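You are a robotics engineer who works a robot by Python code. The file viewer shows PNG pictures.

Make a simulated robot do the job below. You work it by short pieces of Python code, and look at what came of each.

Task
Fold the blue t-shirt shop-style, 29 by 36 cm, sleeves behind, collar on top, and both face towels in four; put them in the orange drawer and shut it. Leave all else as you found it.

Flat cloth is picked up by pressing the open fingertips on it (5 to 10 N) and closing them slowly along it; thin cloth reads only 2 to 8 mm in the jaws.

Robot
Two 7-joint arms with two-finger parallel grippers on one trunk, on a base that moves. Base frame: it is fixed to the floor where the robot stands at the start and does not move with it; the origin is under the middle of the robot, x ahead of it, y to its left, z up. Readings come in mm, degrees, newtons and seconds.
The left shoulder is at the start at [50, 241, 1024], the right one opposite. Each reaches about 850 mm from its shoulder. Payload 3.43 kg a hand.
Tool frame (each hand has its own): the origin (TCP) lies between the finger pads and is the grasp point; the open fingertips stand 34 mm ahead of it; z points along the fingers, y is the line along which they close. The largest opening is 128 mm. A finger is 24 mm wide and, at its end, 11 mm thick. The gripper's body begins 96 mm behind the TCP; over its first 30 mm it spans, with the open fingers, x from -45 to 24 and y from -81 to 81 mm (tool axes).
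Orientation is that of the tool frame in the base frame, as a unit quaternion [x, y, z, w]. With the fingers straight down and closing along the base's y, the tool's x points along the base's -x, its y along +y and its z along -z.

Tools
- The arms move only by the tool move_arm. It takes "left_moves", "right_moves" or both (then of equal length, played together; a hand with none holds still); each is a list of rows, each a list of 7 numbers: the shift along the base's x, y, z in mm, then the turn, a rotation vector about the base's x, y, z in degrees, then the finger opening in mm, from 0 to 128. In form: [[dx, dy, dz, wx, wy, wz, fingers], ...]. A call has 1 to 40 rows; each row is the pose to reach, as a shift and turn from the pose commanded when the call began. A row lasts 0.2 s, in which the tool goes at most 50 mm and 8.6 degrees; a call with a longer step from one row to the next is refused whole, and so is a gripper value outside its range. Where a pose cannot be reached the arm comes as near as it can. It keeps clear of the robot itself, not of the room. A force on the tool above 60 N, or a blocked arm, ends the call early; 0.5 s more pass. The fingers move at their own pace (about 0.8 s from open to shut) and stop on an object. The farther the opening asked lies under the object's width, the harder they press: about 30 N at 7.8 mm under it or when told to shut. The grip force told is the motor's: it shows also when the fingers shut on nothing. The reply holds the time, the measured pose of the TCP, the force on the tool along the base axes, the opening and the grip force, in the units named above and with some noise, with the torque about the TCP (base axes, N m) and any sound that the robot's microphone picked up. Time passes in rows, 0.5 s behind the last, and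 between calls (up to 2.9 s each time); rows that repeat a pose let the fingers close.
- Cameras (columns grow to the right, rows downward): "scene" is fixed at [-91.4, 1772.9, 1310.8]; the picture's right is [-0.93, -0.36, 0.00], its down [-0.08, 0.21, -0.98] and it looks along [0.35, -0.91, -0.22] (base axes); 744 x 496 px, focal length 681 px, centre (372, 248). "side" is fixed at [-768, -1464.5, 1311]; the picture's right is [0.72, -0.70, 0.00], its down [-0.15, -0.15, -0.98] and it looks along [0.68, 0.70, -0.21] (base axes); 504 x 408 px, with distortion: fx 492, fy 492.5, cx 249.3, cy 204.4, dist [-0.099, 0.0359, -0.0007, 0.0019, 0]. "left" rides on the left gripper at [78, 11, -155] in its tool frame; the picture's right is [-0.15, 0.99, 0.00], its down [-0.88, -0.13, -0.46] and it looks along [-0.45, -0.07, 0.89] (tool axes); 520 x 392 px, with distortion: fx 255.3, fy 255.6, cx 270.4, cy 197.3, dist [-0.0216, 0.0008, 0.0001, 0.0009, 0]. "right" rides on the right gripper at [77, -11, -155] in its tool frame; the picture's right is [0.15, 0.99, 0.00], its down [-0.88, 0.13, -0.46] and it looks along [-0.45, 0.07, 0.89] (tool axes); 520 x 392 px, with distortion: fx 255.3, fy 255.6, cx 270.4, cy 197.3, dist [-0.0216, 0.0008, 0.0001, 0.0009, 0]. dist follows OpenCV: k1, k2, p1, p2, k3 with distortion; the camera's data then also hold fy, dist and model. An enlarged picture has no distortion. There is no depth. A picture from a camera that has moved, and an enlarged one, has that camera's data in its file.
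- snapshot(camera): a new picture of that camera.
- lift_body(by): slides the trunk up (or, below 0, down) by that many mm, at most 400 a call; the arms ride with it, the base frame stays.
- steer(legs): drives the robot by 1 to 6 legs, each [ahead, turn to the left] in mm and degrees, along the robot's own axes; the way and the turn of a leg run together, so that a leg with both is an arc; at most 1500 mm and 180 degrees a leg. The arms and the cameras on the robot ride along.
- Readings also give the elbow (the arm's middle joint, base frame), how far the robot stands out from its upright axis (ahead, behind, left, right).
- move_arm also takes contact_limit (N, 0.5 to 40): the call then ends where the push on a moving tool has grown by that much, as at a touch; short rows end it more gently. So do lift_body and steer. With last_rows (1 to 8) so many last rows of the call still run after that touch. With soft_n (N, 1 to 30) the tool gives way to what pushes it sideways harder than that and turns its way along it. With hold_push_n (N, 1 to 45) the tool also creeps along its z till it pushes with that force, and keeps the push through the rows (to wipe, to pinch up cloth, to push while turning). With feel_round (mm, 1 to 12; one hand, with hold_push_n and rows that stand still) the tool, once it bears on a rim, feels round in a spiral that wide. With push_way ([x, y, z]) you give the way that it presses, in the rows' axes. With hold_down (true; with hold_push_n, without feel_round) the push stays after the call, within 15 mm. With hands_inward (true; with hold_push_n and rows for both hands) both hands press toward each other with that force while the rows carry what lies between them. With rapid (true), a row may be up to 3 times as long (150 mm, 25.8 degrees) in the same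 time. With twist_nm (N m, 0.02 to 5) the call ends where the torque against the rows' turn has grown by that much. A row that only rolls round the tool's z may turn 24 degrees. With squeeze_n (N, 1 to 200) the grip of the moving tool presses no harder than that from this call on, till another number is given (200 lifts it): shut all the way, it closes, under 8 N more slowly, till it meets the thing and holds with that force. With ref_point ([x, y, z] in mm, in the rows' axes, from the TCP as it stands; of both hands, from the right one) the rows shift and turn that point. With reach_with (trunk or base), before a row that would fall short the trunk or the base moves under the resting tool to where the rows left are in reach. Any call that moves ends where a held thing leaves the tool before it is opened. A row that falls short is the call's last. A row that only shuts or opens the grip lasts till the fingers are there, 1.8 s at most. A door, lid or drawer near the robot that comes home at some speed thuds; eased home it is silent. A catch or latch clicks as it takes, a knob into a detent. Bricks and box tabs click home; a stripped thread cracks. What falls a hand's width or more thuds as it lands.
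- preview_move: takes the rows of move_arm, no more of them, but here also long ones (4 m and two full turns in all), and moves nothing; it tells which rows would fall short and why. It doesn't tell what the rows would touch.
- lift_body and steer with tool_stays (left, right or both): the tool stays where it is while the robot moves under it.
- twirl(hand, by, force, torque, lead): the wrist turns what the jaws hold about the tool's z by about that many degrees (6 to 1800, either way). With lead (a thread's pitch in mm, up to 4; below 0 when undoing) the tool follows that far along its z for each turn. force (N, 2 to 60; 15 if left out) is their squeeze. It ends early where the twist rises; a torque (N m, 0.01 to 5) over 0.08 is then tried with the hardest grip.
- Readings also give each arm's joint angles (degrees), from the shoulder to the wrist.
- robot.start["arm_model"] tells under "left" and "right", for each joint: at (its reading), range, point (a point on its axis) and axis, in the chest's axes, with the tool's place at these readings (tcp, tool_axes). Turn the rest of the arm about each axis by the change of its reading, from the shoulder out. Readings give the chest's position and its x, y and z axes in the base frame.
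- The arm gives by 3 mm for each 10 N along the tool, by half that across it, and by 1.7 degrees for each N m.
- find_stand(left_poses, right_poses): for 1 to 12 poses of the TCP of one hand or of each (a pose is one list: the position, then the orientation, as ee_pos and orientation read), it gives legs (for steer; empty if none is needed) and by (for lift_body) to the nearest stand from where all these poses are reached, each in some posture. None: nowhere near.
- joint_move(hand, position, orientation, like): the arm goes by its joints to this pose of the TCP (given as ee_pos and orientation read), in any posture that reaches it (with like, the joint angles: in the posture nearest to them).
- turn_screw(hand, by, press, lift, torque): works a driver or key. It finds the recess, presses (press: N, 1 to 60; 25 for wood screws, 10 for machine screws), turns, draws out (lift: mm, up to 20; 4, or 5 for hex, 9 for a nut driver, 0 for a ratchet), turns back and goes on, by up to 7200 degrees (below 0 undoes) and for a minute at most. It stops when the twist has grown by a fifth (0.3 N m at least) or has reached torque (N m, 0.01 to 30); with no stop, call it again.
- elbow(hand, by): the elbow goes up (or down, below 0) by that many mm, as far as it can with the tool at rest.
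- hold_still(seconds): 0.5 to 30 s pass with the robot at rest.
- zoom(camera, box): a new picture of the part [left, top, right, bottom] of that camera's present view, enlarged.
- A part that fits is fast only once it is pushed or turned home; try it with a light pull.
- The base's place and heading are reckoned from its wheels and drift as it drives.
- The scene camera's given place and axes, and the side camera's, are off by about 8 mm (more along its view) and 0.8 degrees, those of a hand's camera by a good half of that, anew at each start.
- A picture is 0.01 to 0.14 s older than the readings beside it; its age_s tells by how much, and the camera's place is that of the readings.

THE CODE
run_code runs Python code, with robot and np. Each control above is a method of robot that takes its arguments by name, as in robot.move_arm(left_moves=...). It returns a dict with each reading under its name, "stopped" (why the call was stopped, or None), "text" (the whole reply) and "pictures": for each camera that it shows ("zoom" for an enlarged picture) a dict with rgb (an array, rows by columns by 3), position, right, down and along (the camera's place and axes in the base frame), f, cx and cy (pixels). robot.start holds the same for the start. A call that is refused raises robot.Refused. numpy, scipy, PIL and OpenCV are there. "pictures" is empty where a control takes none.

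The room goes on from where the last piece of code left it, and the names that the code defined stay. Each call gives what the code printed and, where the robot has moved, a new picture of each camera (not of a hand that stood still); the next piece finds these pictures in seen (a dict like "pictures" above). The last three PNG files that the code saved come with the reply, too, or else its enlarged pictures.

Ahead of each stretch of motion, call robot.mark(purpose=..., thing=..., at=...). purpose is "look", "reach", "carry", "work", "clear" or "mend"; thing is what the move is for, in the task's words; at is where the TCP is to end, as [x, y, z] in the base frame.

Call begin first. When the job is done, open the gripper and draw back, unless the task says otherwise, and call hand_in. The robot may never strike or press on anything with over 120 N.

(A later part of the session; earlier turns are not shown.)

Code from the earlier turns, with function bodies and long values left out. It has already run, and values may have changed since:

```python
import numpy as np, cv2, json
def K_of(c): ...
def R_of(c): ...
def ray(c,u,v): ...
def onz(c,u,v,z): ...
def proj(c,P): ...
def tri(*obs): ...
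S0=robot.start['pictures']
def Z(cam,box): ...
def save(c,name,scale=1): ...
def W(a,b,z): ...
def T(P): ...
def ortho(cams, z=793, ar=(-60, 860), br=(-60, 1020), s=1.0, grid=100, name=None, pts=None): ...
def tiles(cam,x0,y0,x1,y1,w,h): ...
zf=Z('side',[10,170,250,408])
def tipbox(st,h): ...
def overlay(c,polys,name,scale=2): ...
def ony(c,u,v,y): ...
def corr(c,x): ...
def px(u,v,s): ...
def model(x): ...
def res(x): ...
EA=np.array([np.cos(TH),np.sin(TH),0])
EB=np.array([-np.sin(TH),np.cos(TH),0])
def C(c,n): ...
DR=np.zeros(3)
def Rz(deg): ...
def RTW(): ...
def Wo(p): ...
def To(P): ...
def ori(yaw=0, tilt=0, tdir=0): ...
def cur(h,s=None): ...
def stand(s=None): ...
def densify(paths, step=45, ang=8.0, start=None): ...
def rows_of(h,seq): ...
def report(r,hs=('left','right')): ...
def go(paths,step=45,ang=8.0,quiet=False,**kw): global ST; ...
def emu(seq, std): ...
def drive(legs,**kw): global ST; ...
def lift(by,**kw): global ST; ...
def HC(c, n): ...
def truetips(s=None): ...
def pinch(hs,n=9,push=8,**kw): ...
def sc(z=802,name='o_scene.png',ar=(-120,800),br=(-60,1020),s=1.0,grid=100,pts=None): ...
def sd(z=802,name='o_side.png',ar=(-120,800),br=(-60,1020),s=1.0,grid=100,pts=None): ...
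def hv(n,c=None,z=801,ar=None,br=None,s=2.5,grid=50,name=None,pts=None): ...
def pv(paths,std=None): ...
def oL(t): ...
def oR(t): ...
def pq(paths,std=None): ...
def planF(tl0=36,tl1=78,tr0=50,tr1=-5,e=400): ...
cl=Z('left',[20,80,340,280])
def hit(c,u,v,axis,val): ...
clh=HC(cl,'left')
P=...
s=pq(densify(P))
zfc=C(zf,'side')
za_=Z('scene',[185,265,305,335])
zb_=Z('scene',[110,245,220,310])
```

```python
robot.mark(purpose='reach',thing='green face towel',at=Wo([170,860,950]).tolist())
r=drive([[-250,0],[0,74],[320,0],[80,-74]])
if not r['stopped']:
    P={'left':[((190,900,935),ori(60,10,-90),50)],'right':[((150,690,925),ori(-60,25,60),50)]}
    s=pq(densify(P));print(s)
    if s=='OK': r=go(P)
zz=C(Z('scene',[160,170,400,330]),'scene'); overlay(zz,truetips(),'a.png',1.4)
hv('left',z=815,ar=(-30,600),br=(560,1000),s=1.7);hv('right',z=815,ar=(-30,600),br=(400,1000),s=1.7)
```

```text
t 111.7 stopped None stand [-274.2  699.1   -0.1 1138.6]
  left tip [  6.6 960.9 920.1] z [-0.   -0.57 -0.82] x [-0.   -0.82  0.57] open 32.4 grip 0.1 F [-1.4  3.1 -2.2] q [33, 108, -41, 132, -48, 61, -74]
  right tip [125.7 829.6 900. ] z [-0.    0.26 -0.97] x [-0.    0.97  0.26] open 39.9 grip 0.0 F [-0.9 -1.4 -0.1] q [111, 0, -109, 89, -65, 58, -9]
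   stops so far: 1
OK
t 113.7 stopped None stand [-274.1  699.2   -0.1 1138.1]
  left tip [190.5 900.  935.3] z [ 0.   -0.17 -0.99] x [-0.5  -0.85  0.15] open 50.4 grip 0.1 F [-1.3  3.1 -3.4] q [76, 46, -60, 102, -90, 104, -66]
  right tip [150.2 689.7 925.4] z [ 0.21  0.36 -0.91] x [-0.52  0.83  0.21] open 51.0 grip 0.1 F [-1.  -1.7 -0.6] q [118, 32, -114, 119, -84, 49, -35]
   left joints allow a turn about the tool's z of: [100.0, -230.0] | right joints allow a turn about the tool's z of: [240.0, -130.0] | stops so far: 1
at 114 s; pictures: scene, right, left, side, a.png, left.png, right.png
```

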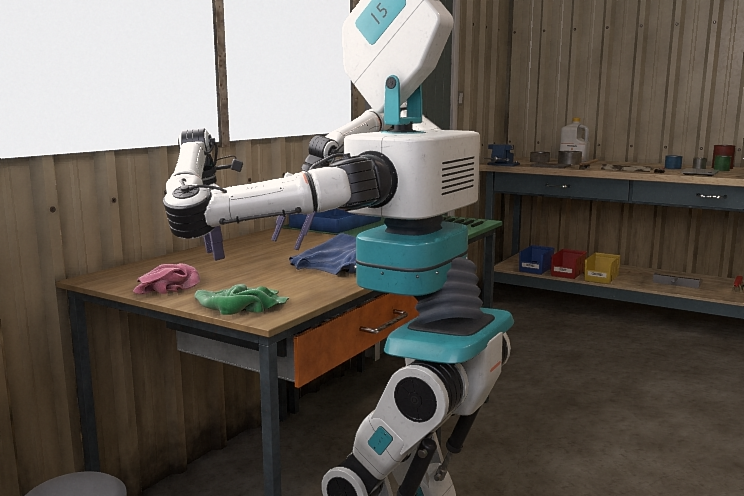

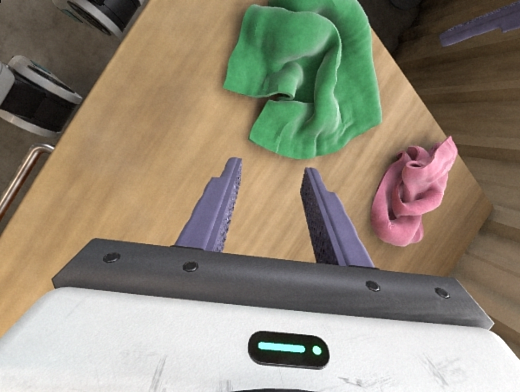

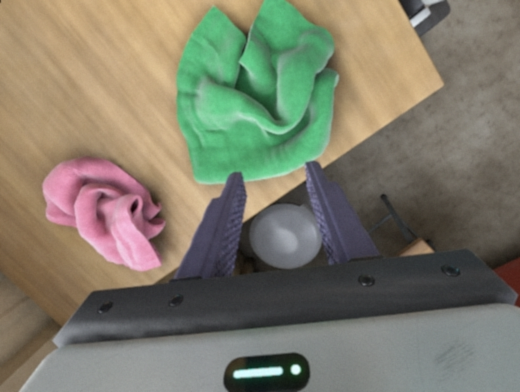

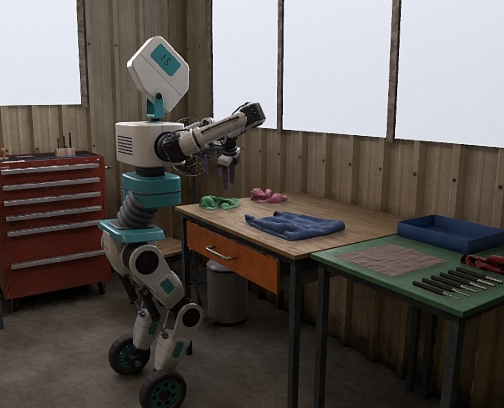

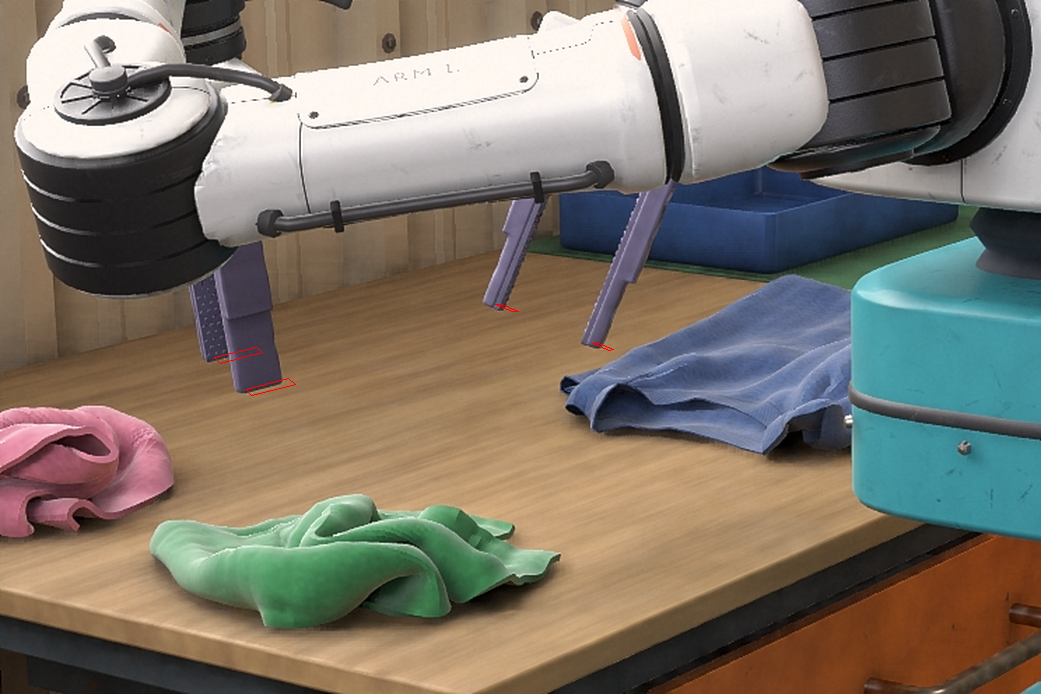

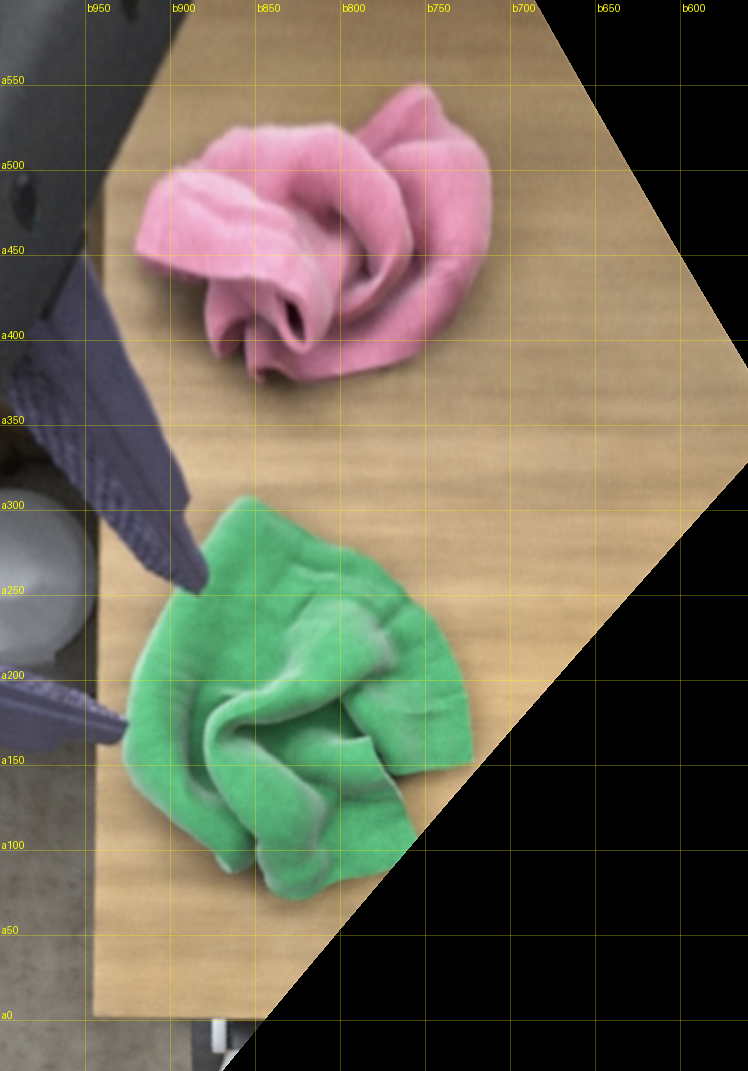

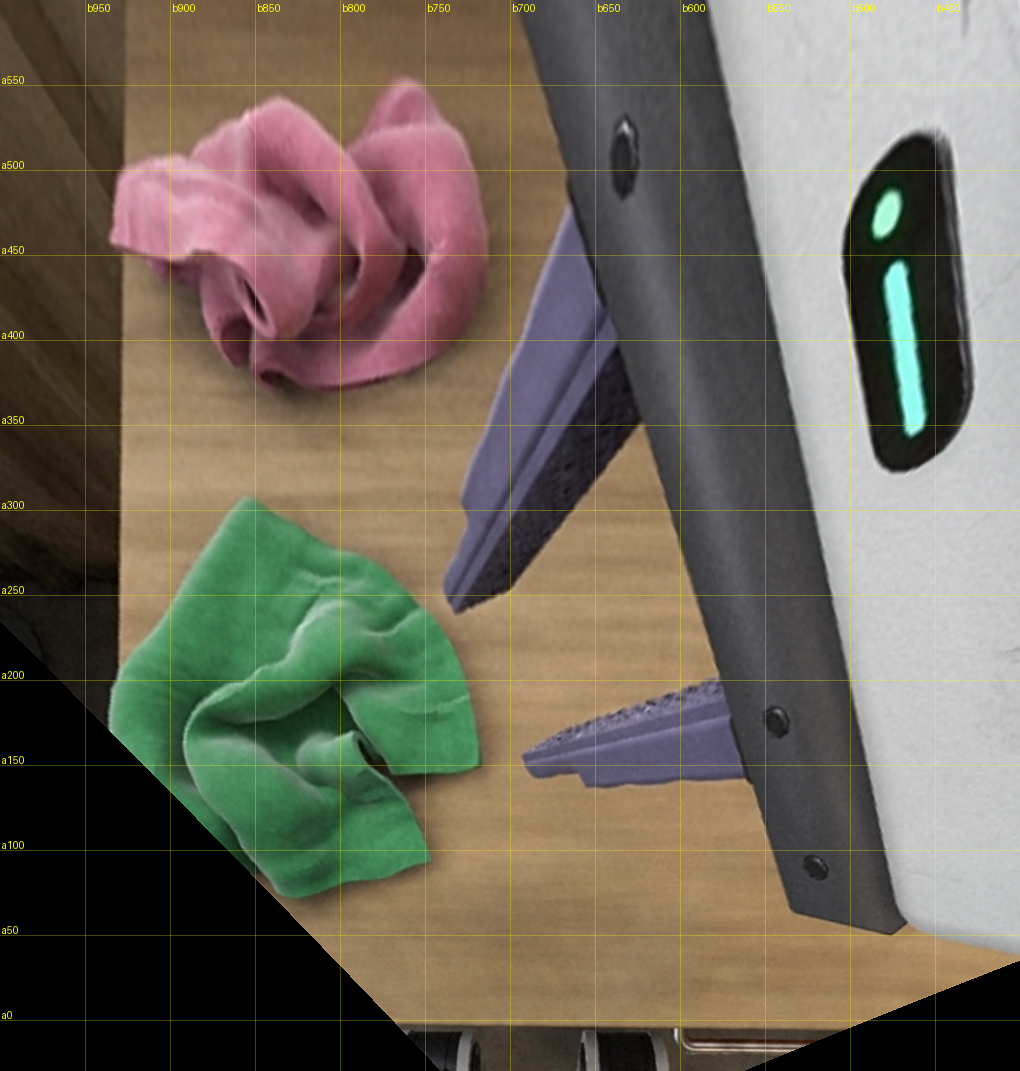

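```python
cL=robot.snapshot(camera='left')['pictures']['left']; cR=robot.snapshot(camera='right')['pictures']['right']
hl=HC(cL,'left');hr=HC(cR,'right')
print('FL',T(onz(hl,443,86,797)),'left edge',T(onz(hl,330,154,797)),'front',T(onz(hl,403,8,797)))
print('R front',T(onz(hr,143,5,797)),T(onz(hr,0,236,797)),'R left',T(onz(hr,375,28,797)),T(onz(hr,491,203,797)))
z1=Z('left',[160,0,360,190]); z2=Z('right',[200,0,400,170])
save(z1,'a.png',2);save(z2,'b.png',2)
z3=Z('side',[185,180,265,220]); save(z3,'c.png',2)
```

```text
FL [ -3.92 950.26 797.  ] left edge [144.35 938.03 797.  ] front [ -7.96 852.83 797.  ]
R front [ -7.85 764.65 797.  ] [ -9.52 492.58 797.  ] R left [222.86 949.49 797.  ] [742.37 940.01 797.  ]
at 114 s; pictures: a.png, b.png, c.png
```

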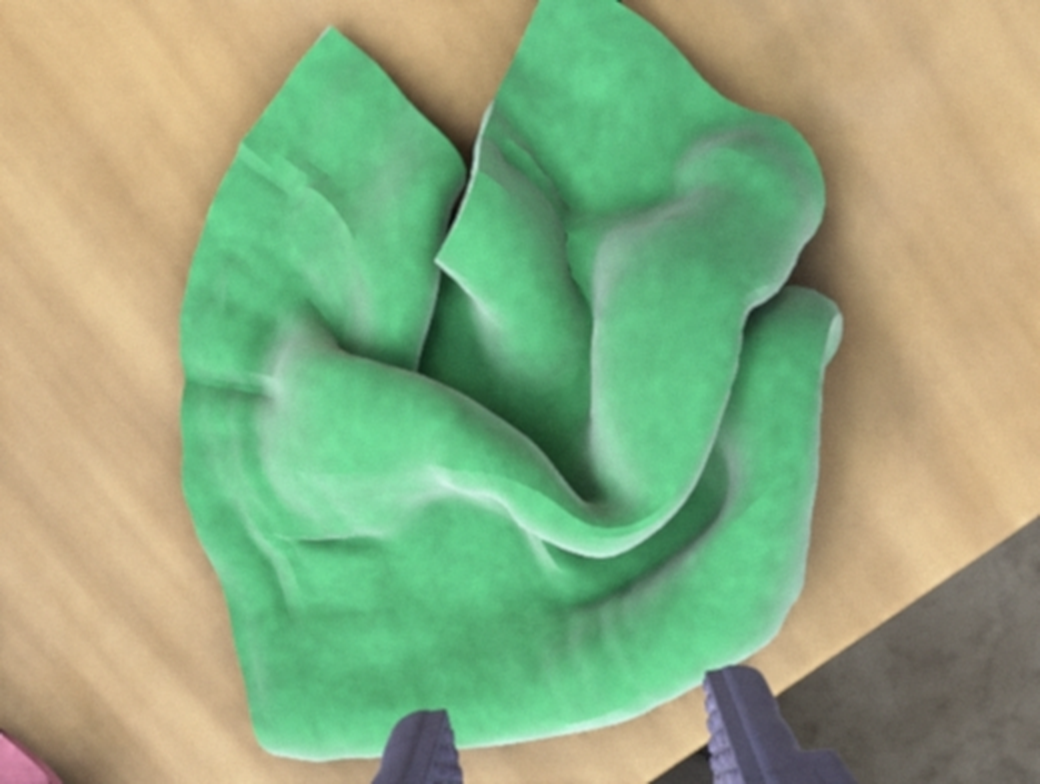

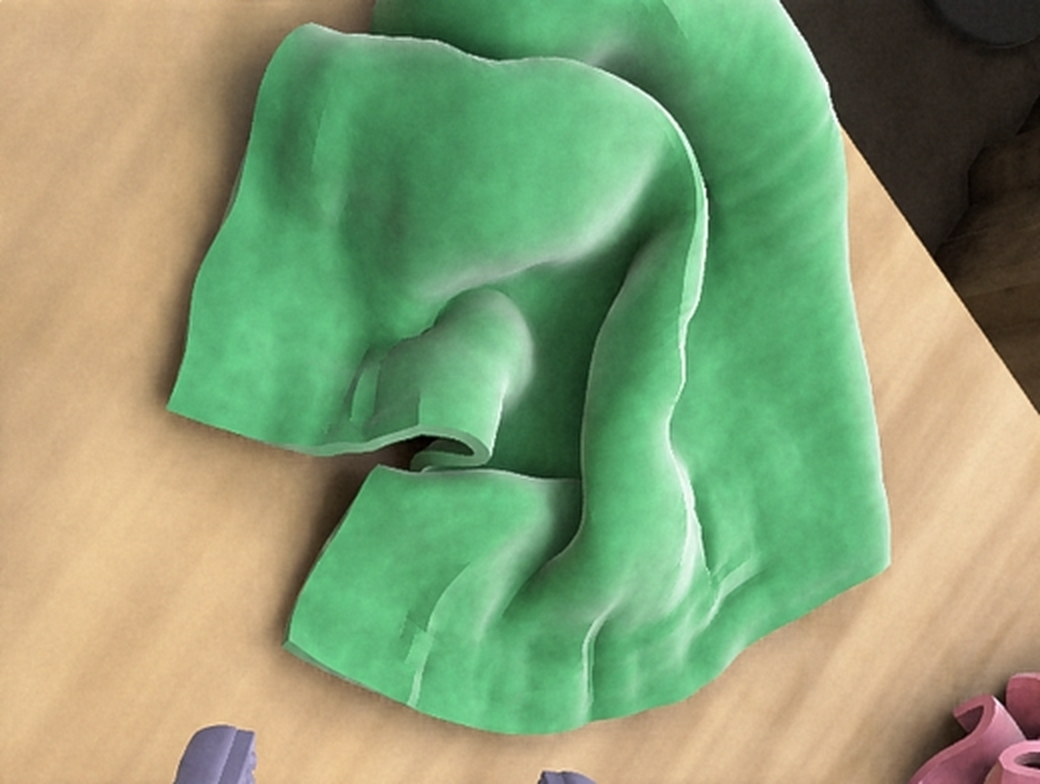

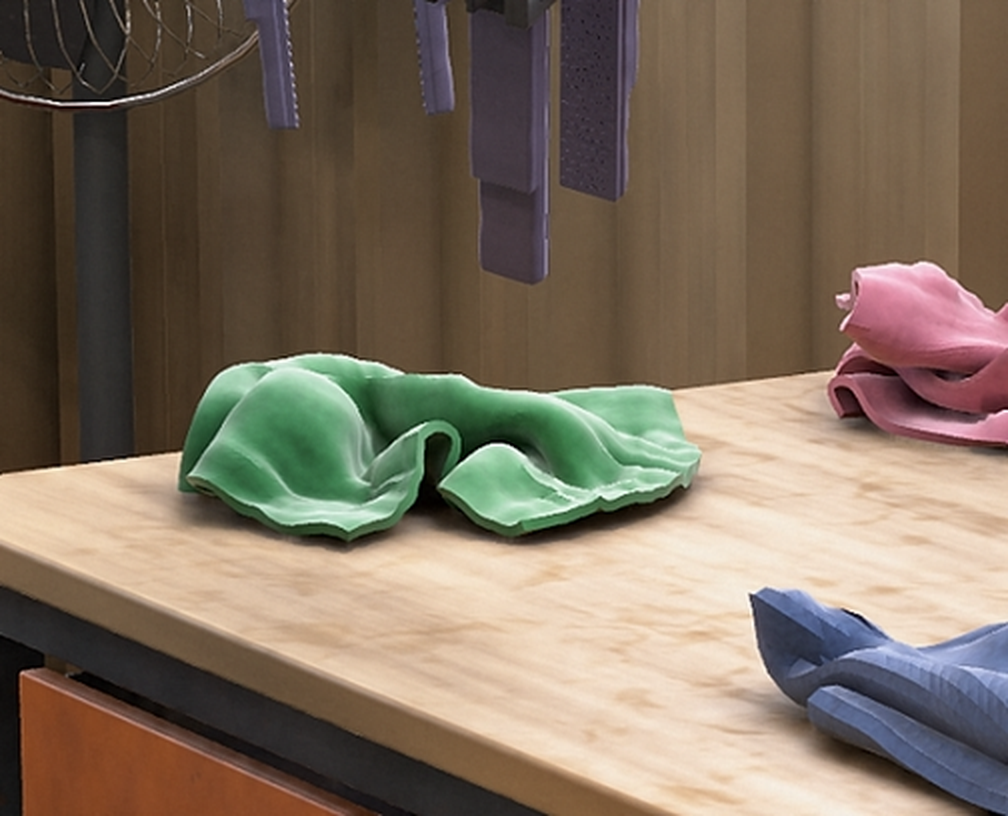

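```python
DR[0]=-6.
h1=HC(z1,'left');h2=HC(z2,'right');h3=C(z3,'side')
def t3(*o):
    P,e=tri(*o); return T(P).round(1),e
print('C1',t3((h1,*px(330,27,2)),(h2,*px(287,642,2))),t3((h1,*px(330,27,2)),(h2,*px(287,642,2)),(h3,*px(513,530,2))))
print('C2',t3((h2,*px(167,409,2)),(h3,*px(349,534,2))),t3((HC(cL,'left'),273,-10),(h2,*px(167,409,2))))
for n,(u,v) in dict(c1a=(385,467),c1b=(420,706),c2a=(310,450),c2b=(195,280)).items(): print(n,T(onz(h2,*px(u,v,2),810)).round())
print(cur('left')[0],cur('right')[0])
```

```text
C1 (array([158.8, 718.7, 807.4]), [0.2, 0.2]) (array([158.3, 718.9, 806.3]), [0.5, 1.0, 1.4])
C2 (array([101.5, 747.8, 806. ]), [0.4, 0.4]) (array([ 99.6, 749.3, 804.1]), [2.0, 2.0])
c1a [155. 772. 810.]
c1b [202. 726. 810.]
c2a [136. 762. 810.]
c2b [ 90. 776. 810.]
[196.49 900.03 935.3 ] [156.21 689.65 925.37]
at 114 s; pictures: none, as the robot has not moved
```

```python
def yaw_of(xdir): return np.degrees(np.arctan2(-xdir[1],-xdir[0]))
def pinch_at(spec,push=8,n0=6,pre=None):
    # spec: hand -> (tip, R, opening, shift while closing)
    return go({h:[(np.array(p,float),R,g,n0),(np.array(p,float)+np.array(s)*0.92,R,10,10),(np.array(p,float)+s,R,0,1),(np.array(p,float)+s,R,0,2)] for h,(p,R,g,s) in spec.items()},hold_push_n=push,push_way=[0,0,-1])
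d1=np.array([.62,.78,0]); pr=np.array([158.5,719,809])+24*d1; RA=ori(yaw_of(d1))
robot.mark(purpose='reach',thing='green face towel',at=Wo([pr[0],pr[1],835]).tolist())
P={'right':[(pr+[-4,-8,50],RA,42),(pr,RA,42,3)],'left':[((150,930,935),ori(110,10,-90),46),((140,930,935),ori(130,10,-90),46,3)]}
s=pq(densify(P));print(s)
if s=='OK':
    go(P,quiet=True)
    r=pinch_at({'right':(pr,RA,42,-4*d1)})
    zb_=Z('right',[170,60,390,230])
```

```text
OK
t 121.0 stopped None stand [-268.1  699.2   -0.1 1138.4]
  right tip [171.4 736.4 803.4] z [ 0.    0.01 -1.  ] x [0.62 0.79 0.01] open 5.1 grip 30.2 F [-0.7  0.7  9.5] q [106, -2, -122, 84, -68, 60, 23]
   right joints allow a turn about the tool's z of: [160.0, -190.0] | stops so far: 1
at 121 s; pictures: scene, right, left, side, 223_zoom.png
```

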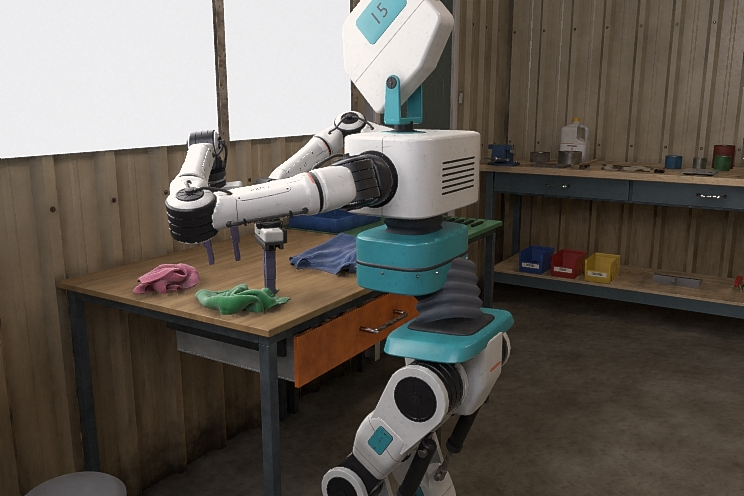

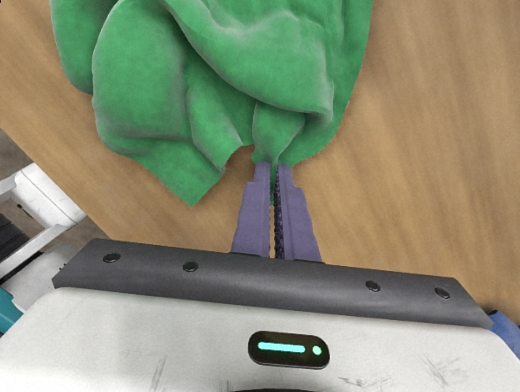

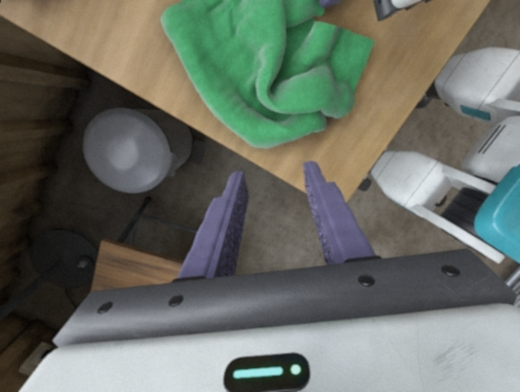

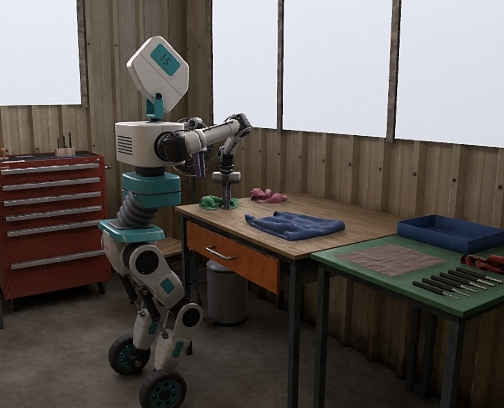

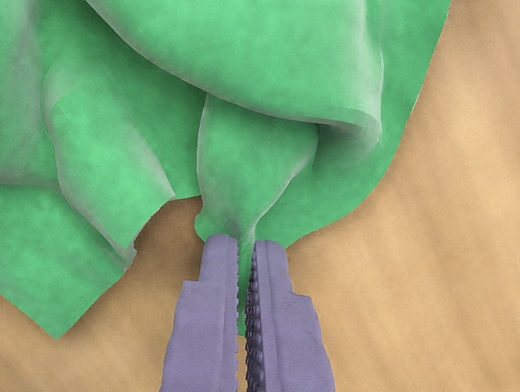

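```python
d2=np.array([.38,.92,0]); pl=np.array([101,748,809])+24*d2; LA=ori(yaw_of(d2))
RB=ori(yaw_of(d1),40,100)
robot.mark(purpose='reach',thing='green face towel',at=Wo([pl[0],pl[1],900]).tolist())
P={'right':[((180,722,828),ori(yaw_of(d1),15,100),0,3),((205,680,845),RB,0,3)],'left':[((125,880,920),ori(190,5,-90),42),(pl+[0,10,65],LA,42)]}
s=pq(densify(P));print(s)
if s=='OK':
    go(P)
    hv('left',z=806,ar=(20,300),br=(640,940),s=3,grid=20)
    z3=Z('side',[185,180,265,220]); save(z3,'c.png',2)
```

```text
OK
t 124.7 stopped None stand [-268.1  699.2   -0.1 1139.4]
  right tip [204.9 677.5 840.1] z [-0.11  0.63 -0.77] x [0.65 0.63 0.42] open 4.5 grip 30.1 F [-1.   0.6  0.8] q [90, 36, -106, 89, -53, 51, -17]
  left tip [111.  780.4 873.5] z [ 0.01  0.01 -1.  ] x [0.38 0.93 0.01] open 41.4 grip 0.1 F [-0.8  3.1 -1. ] q [80, 29, -79, 114, -96, 100, 152]
   left joints allow a turn about the tool's z of: [320.0, -20.0] | right joints allow a turn about the tool's z of: [220.0, -160.0] | stops so far: 1
at 125 s; pictures: scene, right, left, side, left.png, c.png
```

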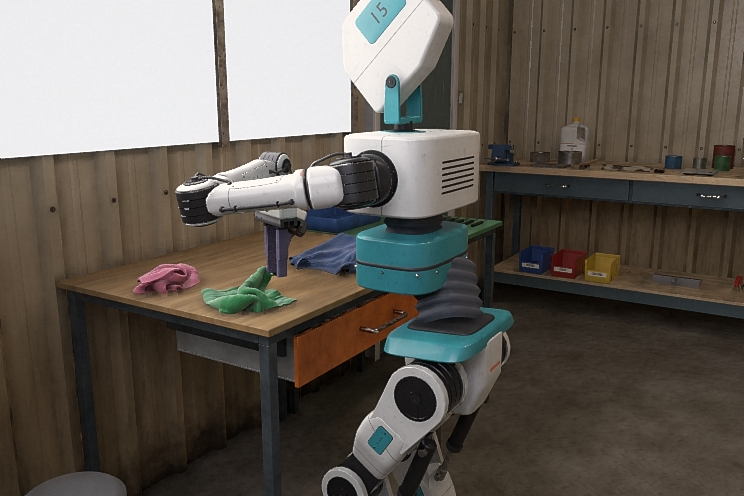

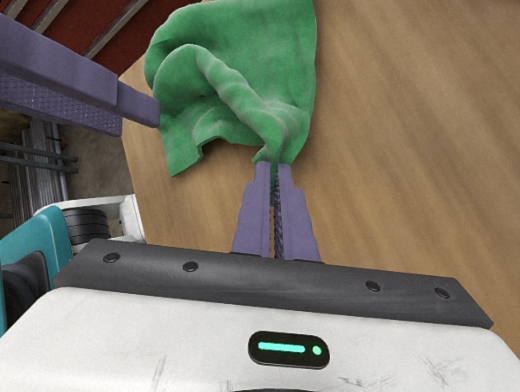

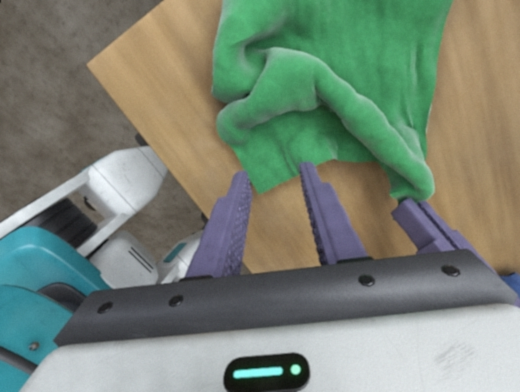

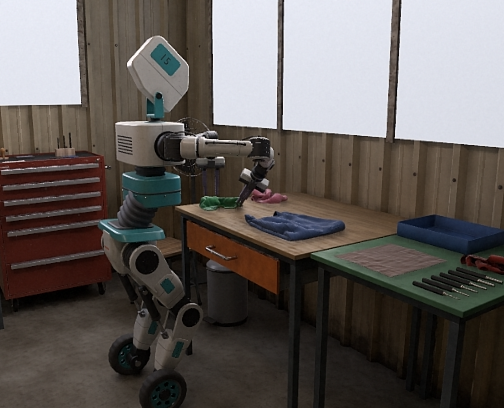

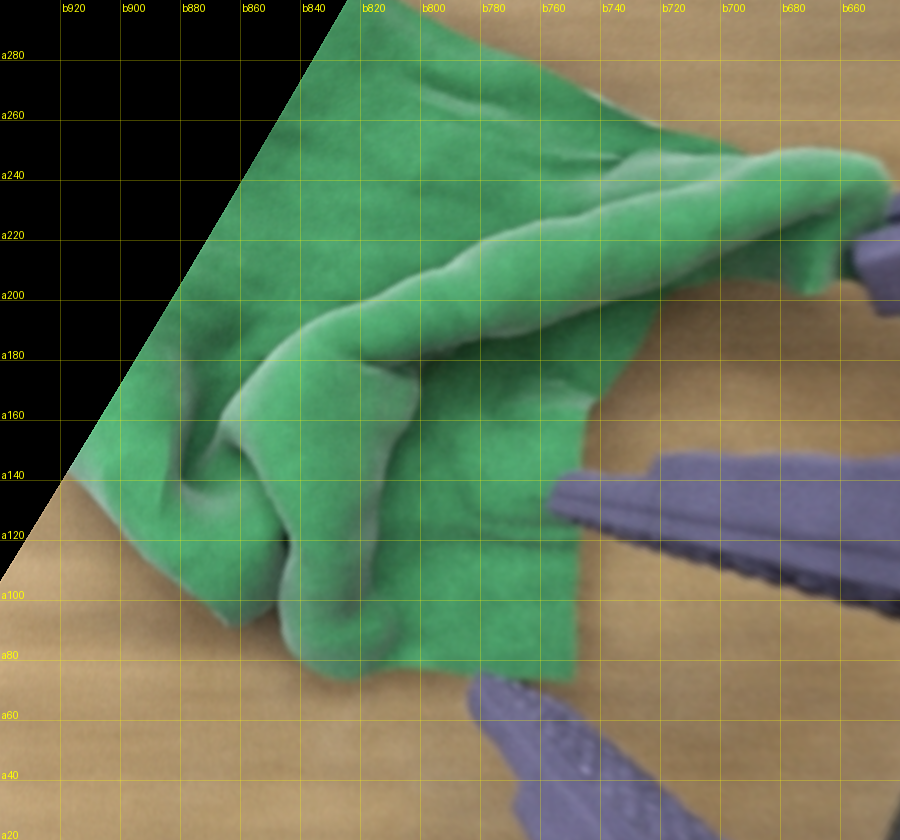

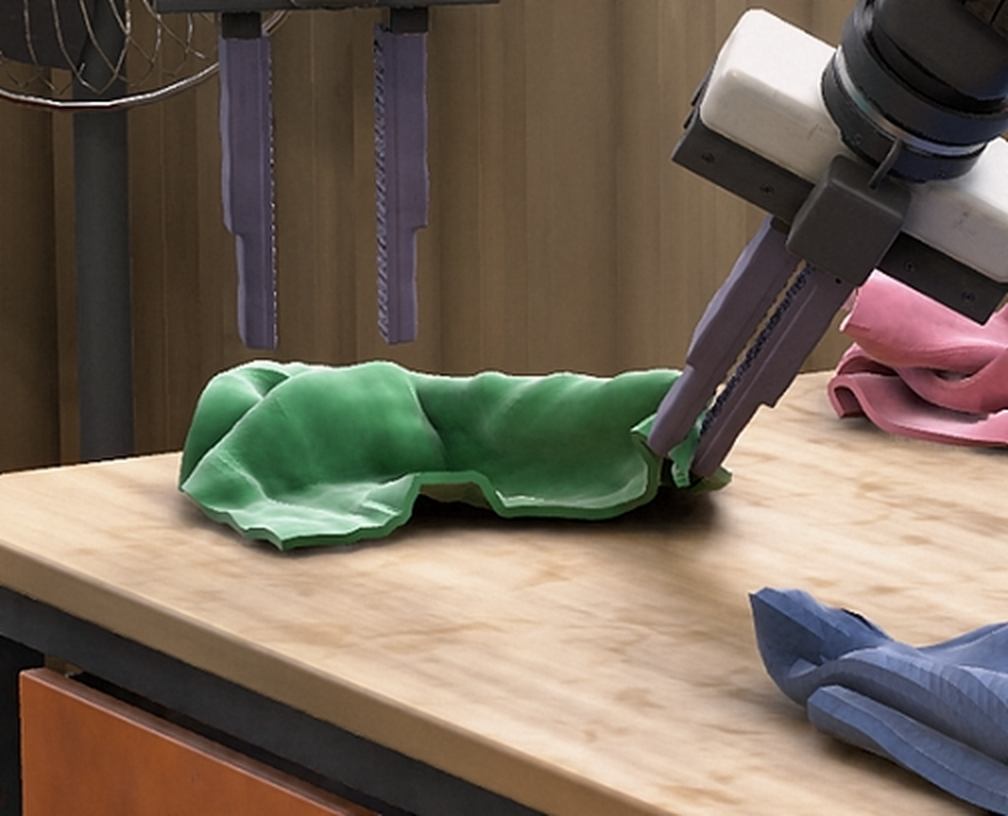

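```python
d2=np.array([.72,.69,0]); pl=np.array([73,748,810])+24*d2; LA=ori(yaw_of(d2))
robot.mark(purpose='reach',thing='green face towel',at=Wo([pl[0],pl[1],835]).tolist())
go({'left':[(pl+[2,2,28],LA,42),(pl,LA,42,2)]},quiet=True)
r=pinch_at({'left':(pl,LA,42,-4*d2)},n0=5)
za_=Z('left',[170,60,390,230])
```

```text
t 130.9 stopped None stand [-268.1  699.2   -0.1 1139.4]
  left tip [ 89.  762.8 802.8] z [ 0.02  0.01 -1.  ] x [0.72 0.7  0.01] open 3.9 grip 30.2 F [1.7 4.2 7.7] q [74, 26, -86, 116, -105, 94, 133]
   left joints allow a turn about the tool's z of: [300.0, -50.0] | stops so far: 1
at 131 s; pictures: scene, left, side, 232_zoom.png
```

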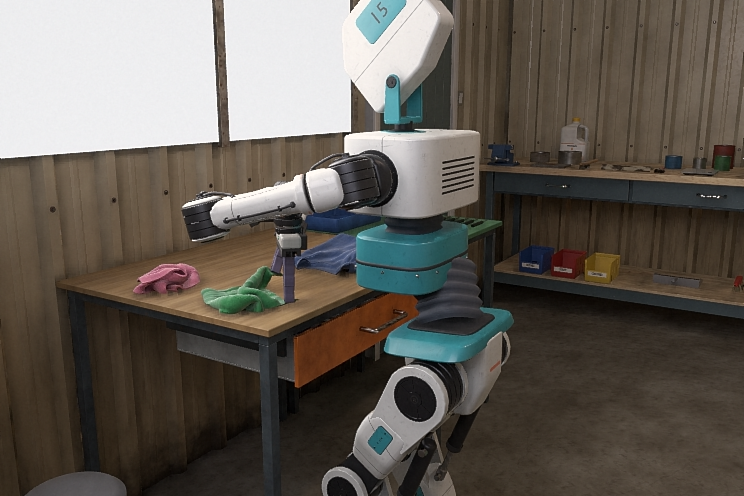

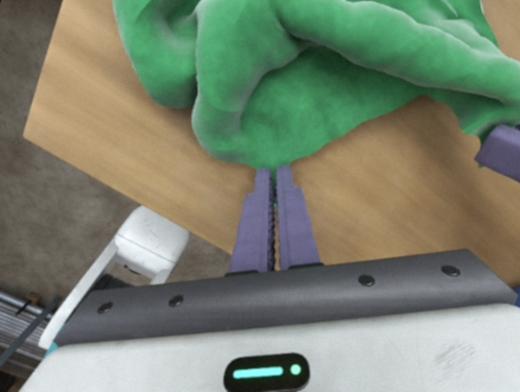

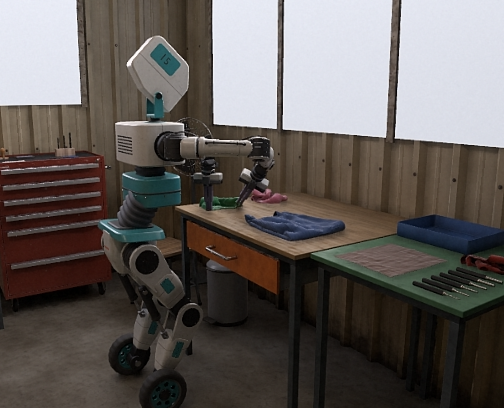

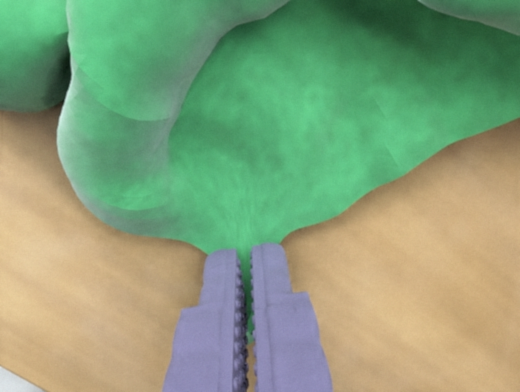

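```python
robot.mark(purpose='work',thing='green face towel',at=Wo([60,915,1100]).tolist())
LT=ori(135,12,-45);RT=ori(-135,12,45)
P={'left':[((88,768,840),ori(218),0,2),((82,820,910),ori(185),0,4),((75,880,1000),ori(150,8,-45),0,4),((60,910,1075),LT,0,4)],
   'right':[((200,672,860),ori(-128,36,100),0,2),((165,665,920),ori(-130,26,90),0,4),((110,675,1000),ori(-133,16,70),0,4),((60,690,1075),RT,0,4)]}
s=pq(densify(P));print(s)
if s=='OK':
    r=go(P)
    za_=Z('scene',[200,130,400,320]); save(za_,'a.png',1.3); zb_=Z('side',[150,100,290,230]); save(zb_,'b.png',2)
```

```text
OK
t 134.8 stopped None stand [-268.1  699.2   -0.1 1138.5]
  left tip [  58.8  910.2 1071.1] z [ 0.14 -0.14 -0.98] x [ 0.69 -0.69  0.2 ] open 2.1 grip 30.4 F [-2.4  1.6 -0.8] q [104, 60, -60, 127, -63, 107, 30]
  right tip [  59.5  690.8 1074.7] z [ 0.14  0.15 -0.98] x [0.69 0.69 0.2 ] open 4.5 grip 30.0 F [-0.2  2.6 -1.4] q [141, 23, -101, 114, -50, 73, 39]
   left joints allow a turn about the tool's z of: [200.0, -150.0] | right joints allow a turn about the tool's z of: [160.0, -230.0] | stops so far: 1
at 135 s; pictures: scene, right, left, side, a.png, b.png
```

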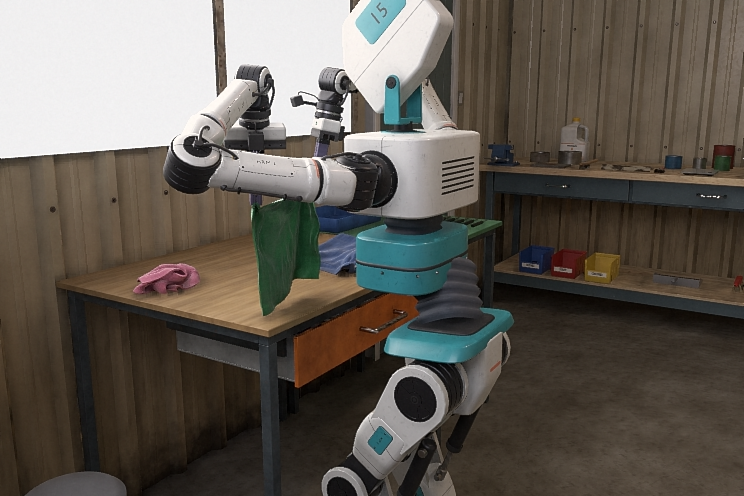

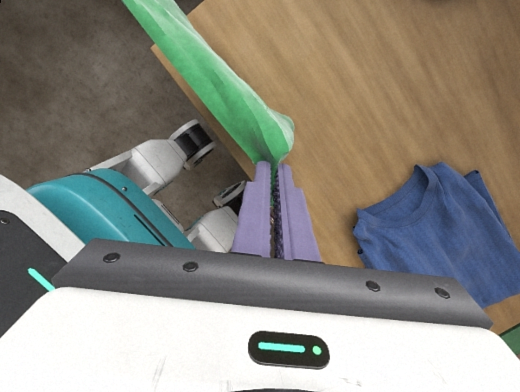

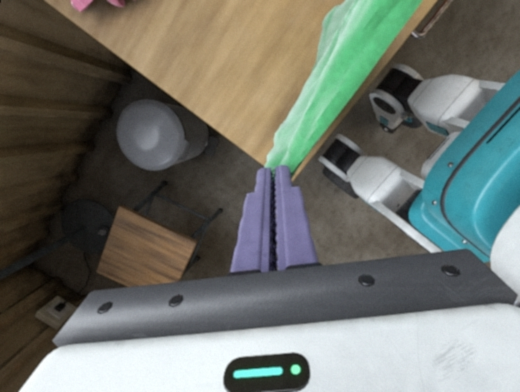

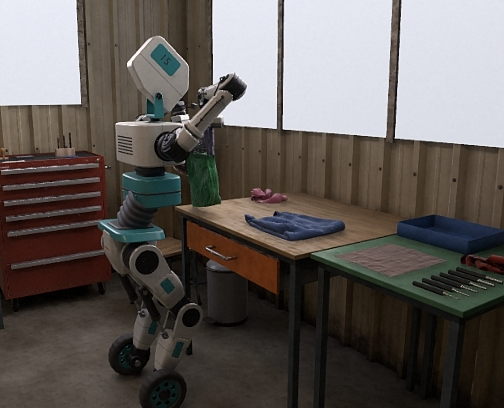

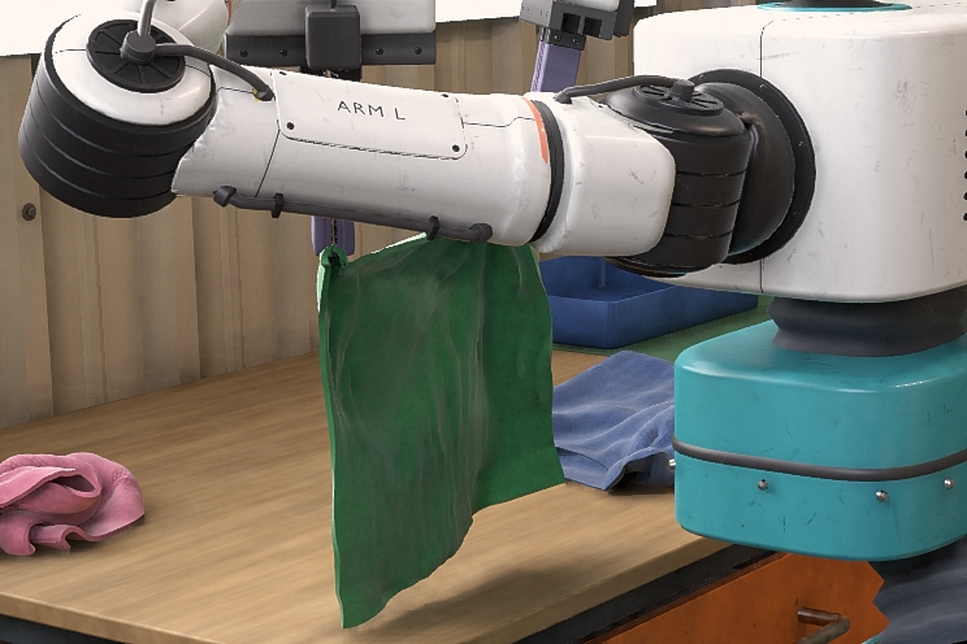

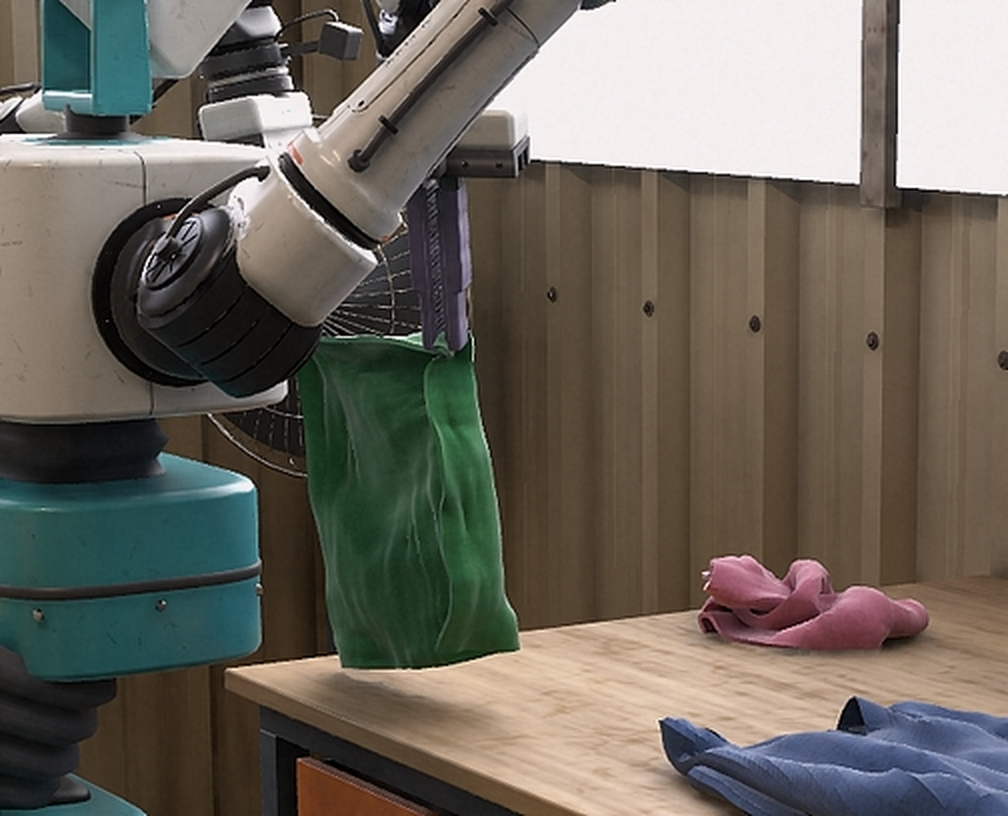

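```python
ca=C(za_,'scene');cb=C(zb_,'side')
print(t3((ca,*px(345,627,1.3)),(cb,*px(343,667,2))),t3((ca,*px(566,483,1.3)),(cb,*px(519,648,2))))
print(hit(ca,*px(330,250,1.3),0,60),hit(ca,*px(470,525,1.3),0,60))
z1=Z('left',[200,0,460,200]); z2=Z('right',[100,0,360,200])
```

```text
(array([ 76.7, 892.1, 804. ]), [1.3, 1.3]) (array([ 81.7, 628.7, 855.6]), [7.1, 7.1])
[  60.   912.1 1072.3] [ 60.  773.3 852.4]
at 138 s; pictures: 239_zoom.png, 240_zoom.png
```

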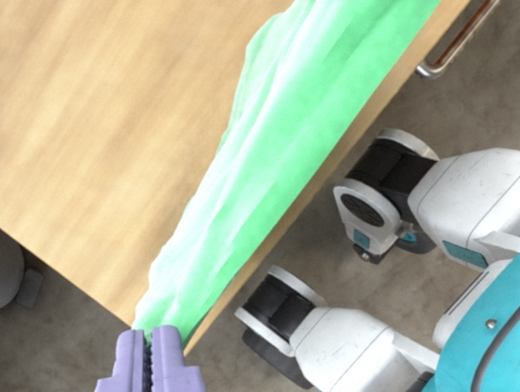

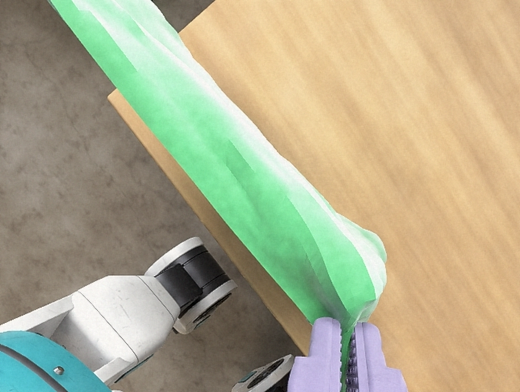

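```python
robot.mark(purpose='work',thing='green face towel',at=Wo([185,962,990]).tolist())
LV=ori(135,6,-45);RV=ori(-135,6,45)
P={'left':[((10,945,1075),LT,0,2),((-25,960,1060),LT,0,2),((-15,962,1035),LT,0,2),((90,962,1000),LT,0,4),((185,962,955),LV,0,4)],
   'right':[((10,712,1055),RT,0,2),((-25,722,1028),RT,0,2),((-12,722,1002),RT,0,2),((95,722,970),RT,0,4),((192,722,932),RV,0,4)]}
s=pq(densify(P));print(s)
if s=='OK':
    r=go(P)
    za_=Z('scene',[170,200,370,350]); save(za_,'a.png',1.3)
    hv('left',z=800,ar=(-60,340),br=(620,1040),s=2);hv('right',z=800,ar=(-60,340),br=(620,1040),s=2)
```

```text
OK
t 141.8 stopped None stand [-268.1  699.2   -0.1 1138. ]
  left tip [184.5 958.6 955.1] z [ 0.07 -0.08 -0.99] x [ 0.71 -0.7   0.11] open 2.4 grip 29.9 F [-0.4 -5.2 -0.8] q [88, 57, -71, 108, -86, 100, 6]
  right tip [190.6 725.5 932.7] z [ 0.07  0.08 -0.99] x [0.7  0.7  0.11] open 4.5 grip 30.8 F [-1.4  6.9  0.3] q [120, 7, -116, 89, -60, 65, 25]
   left joints allow a turn about the tool's z of: [170.0, -160.0] | right joints allow a turn about the tool's z of: [170.0, -200.0] | stops so far: 1
at 142 s; pictures: scene, right, left, side, a.png, left.png, right.png
```

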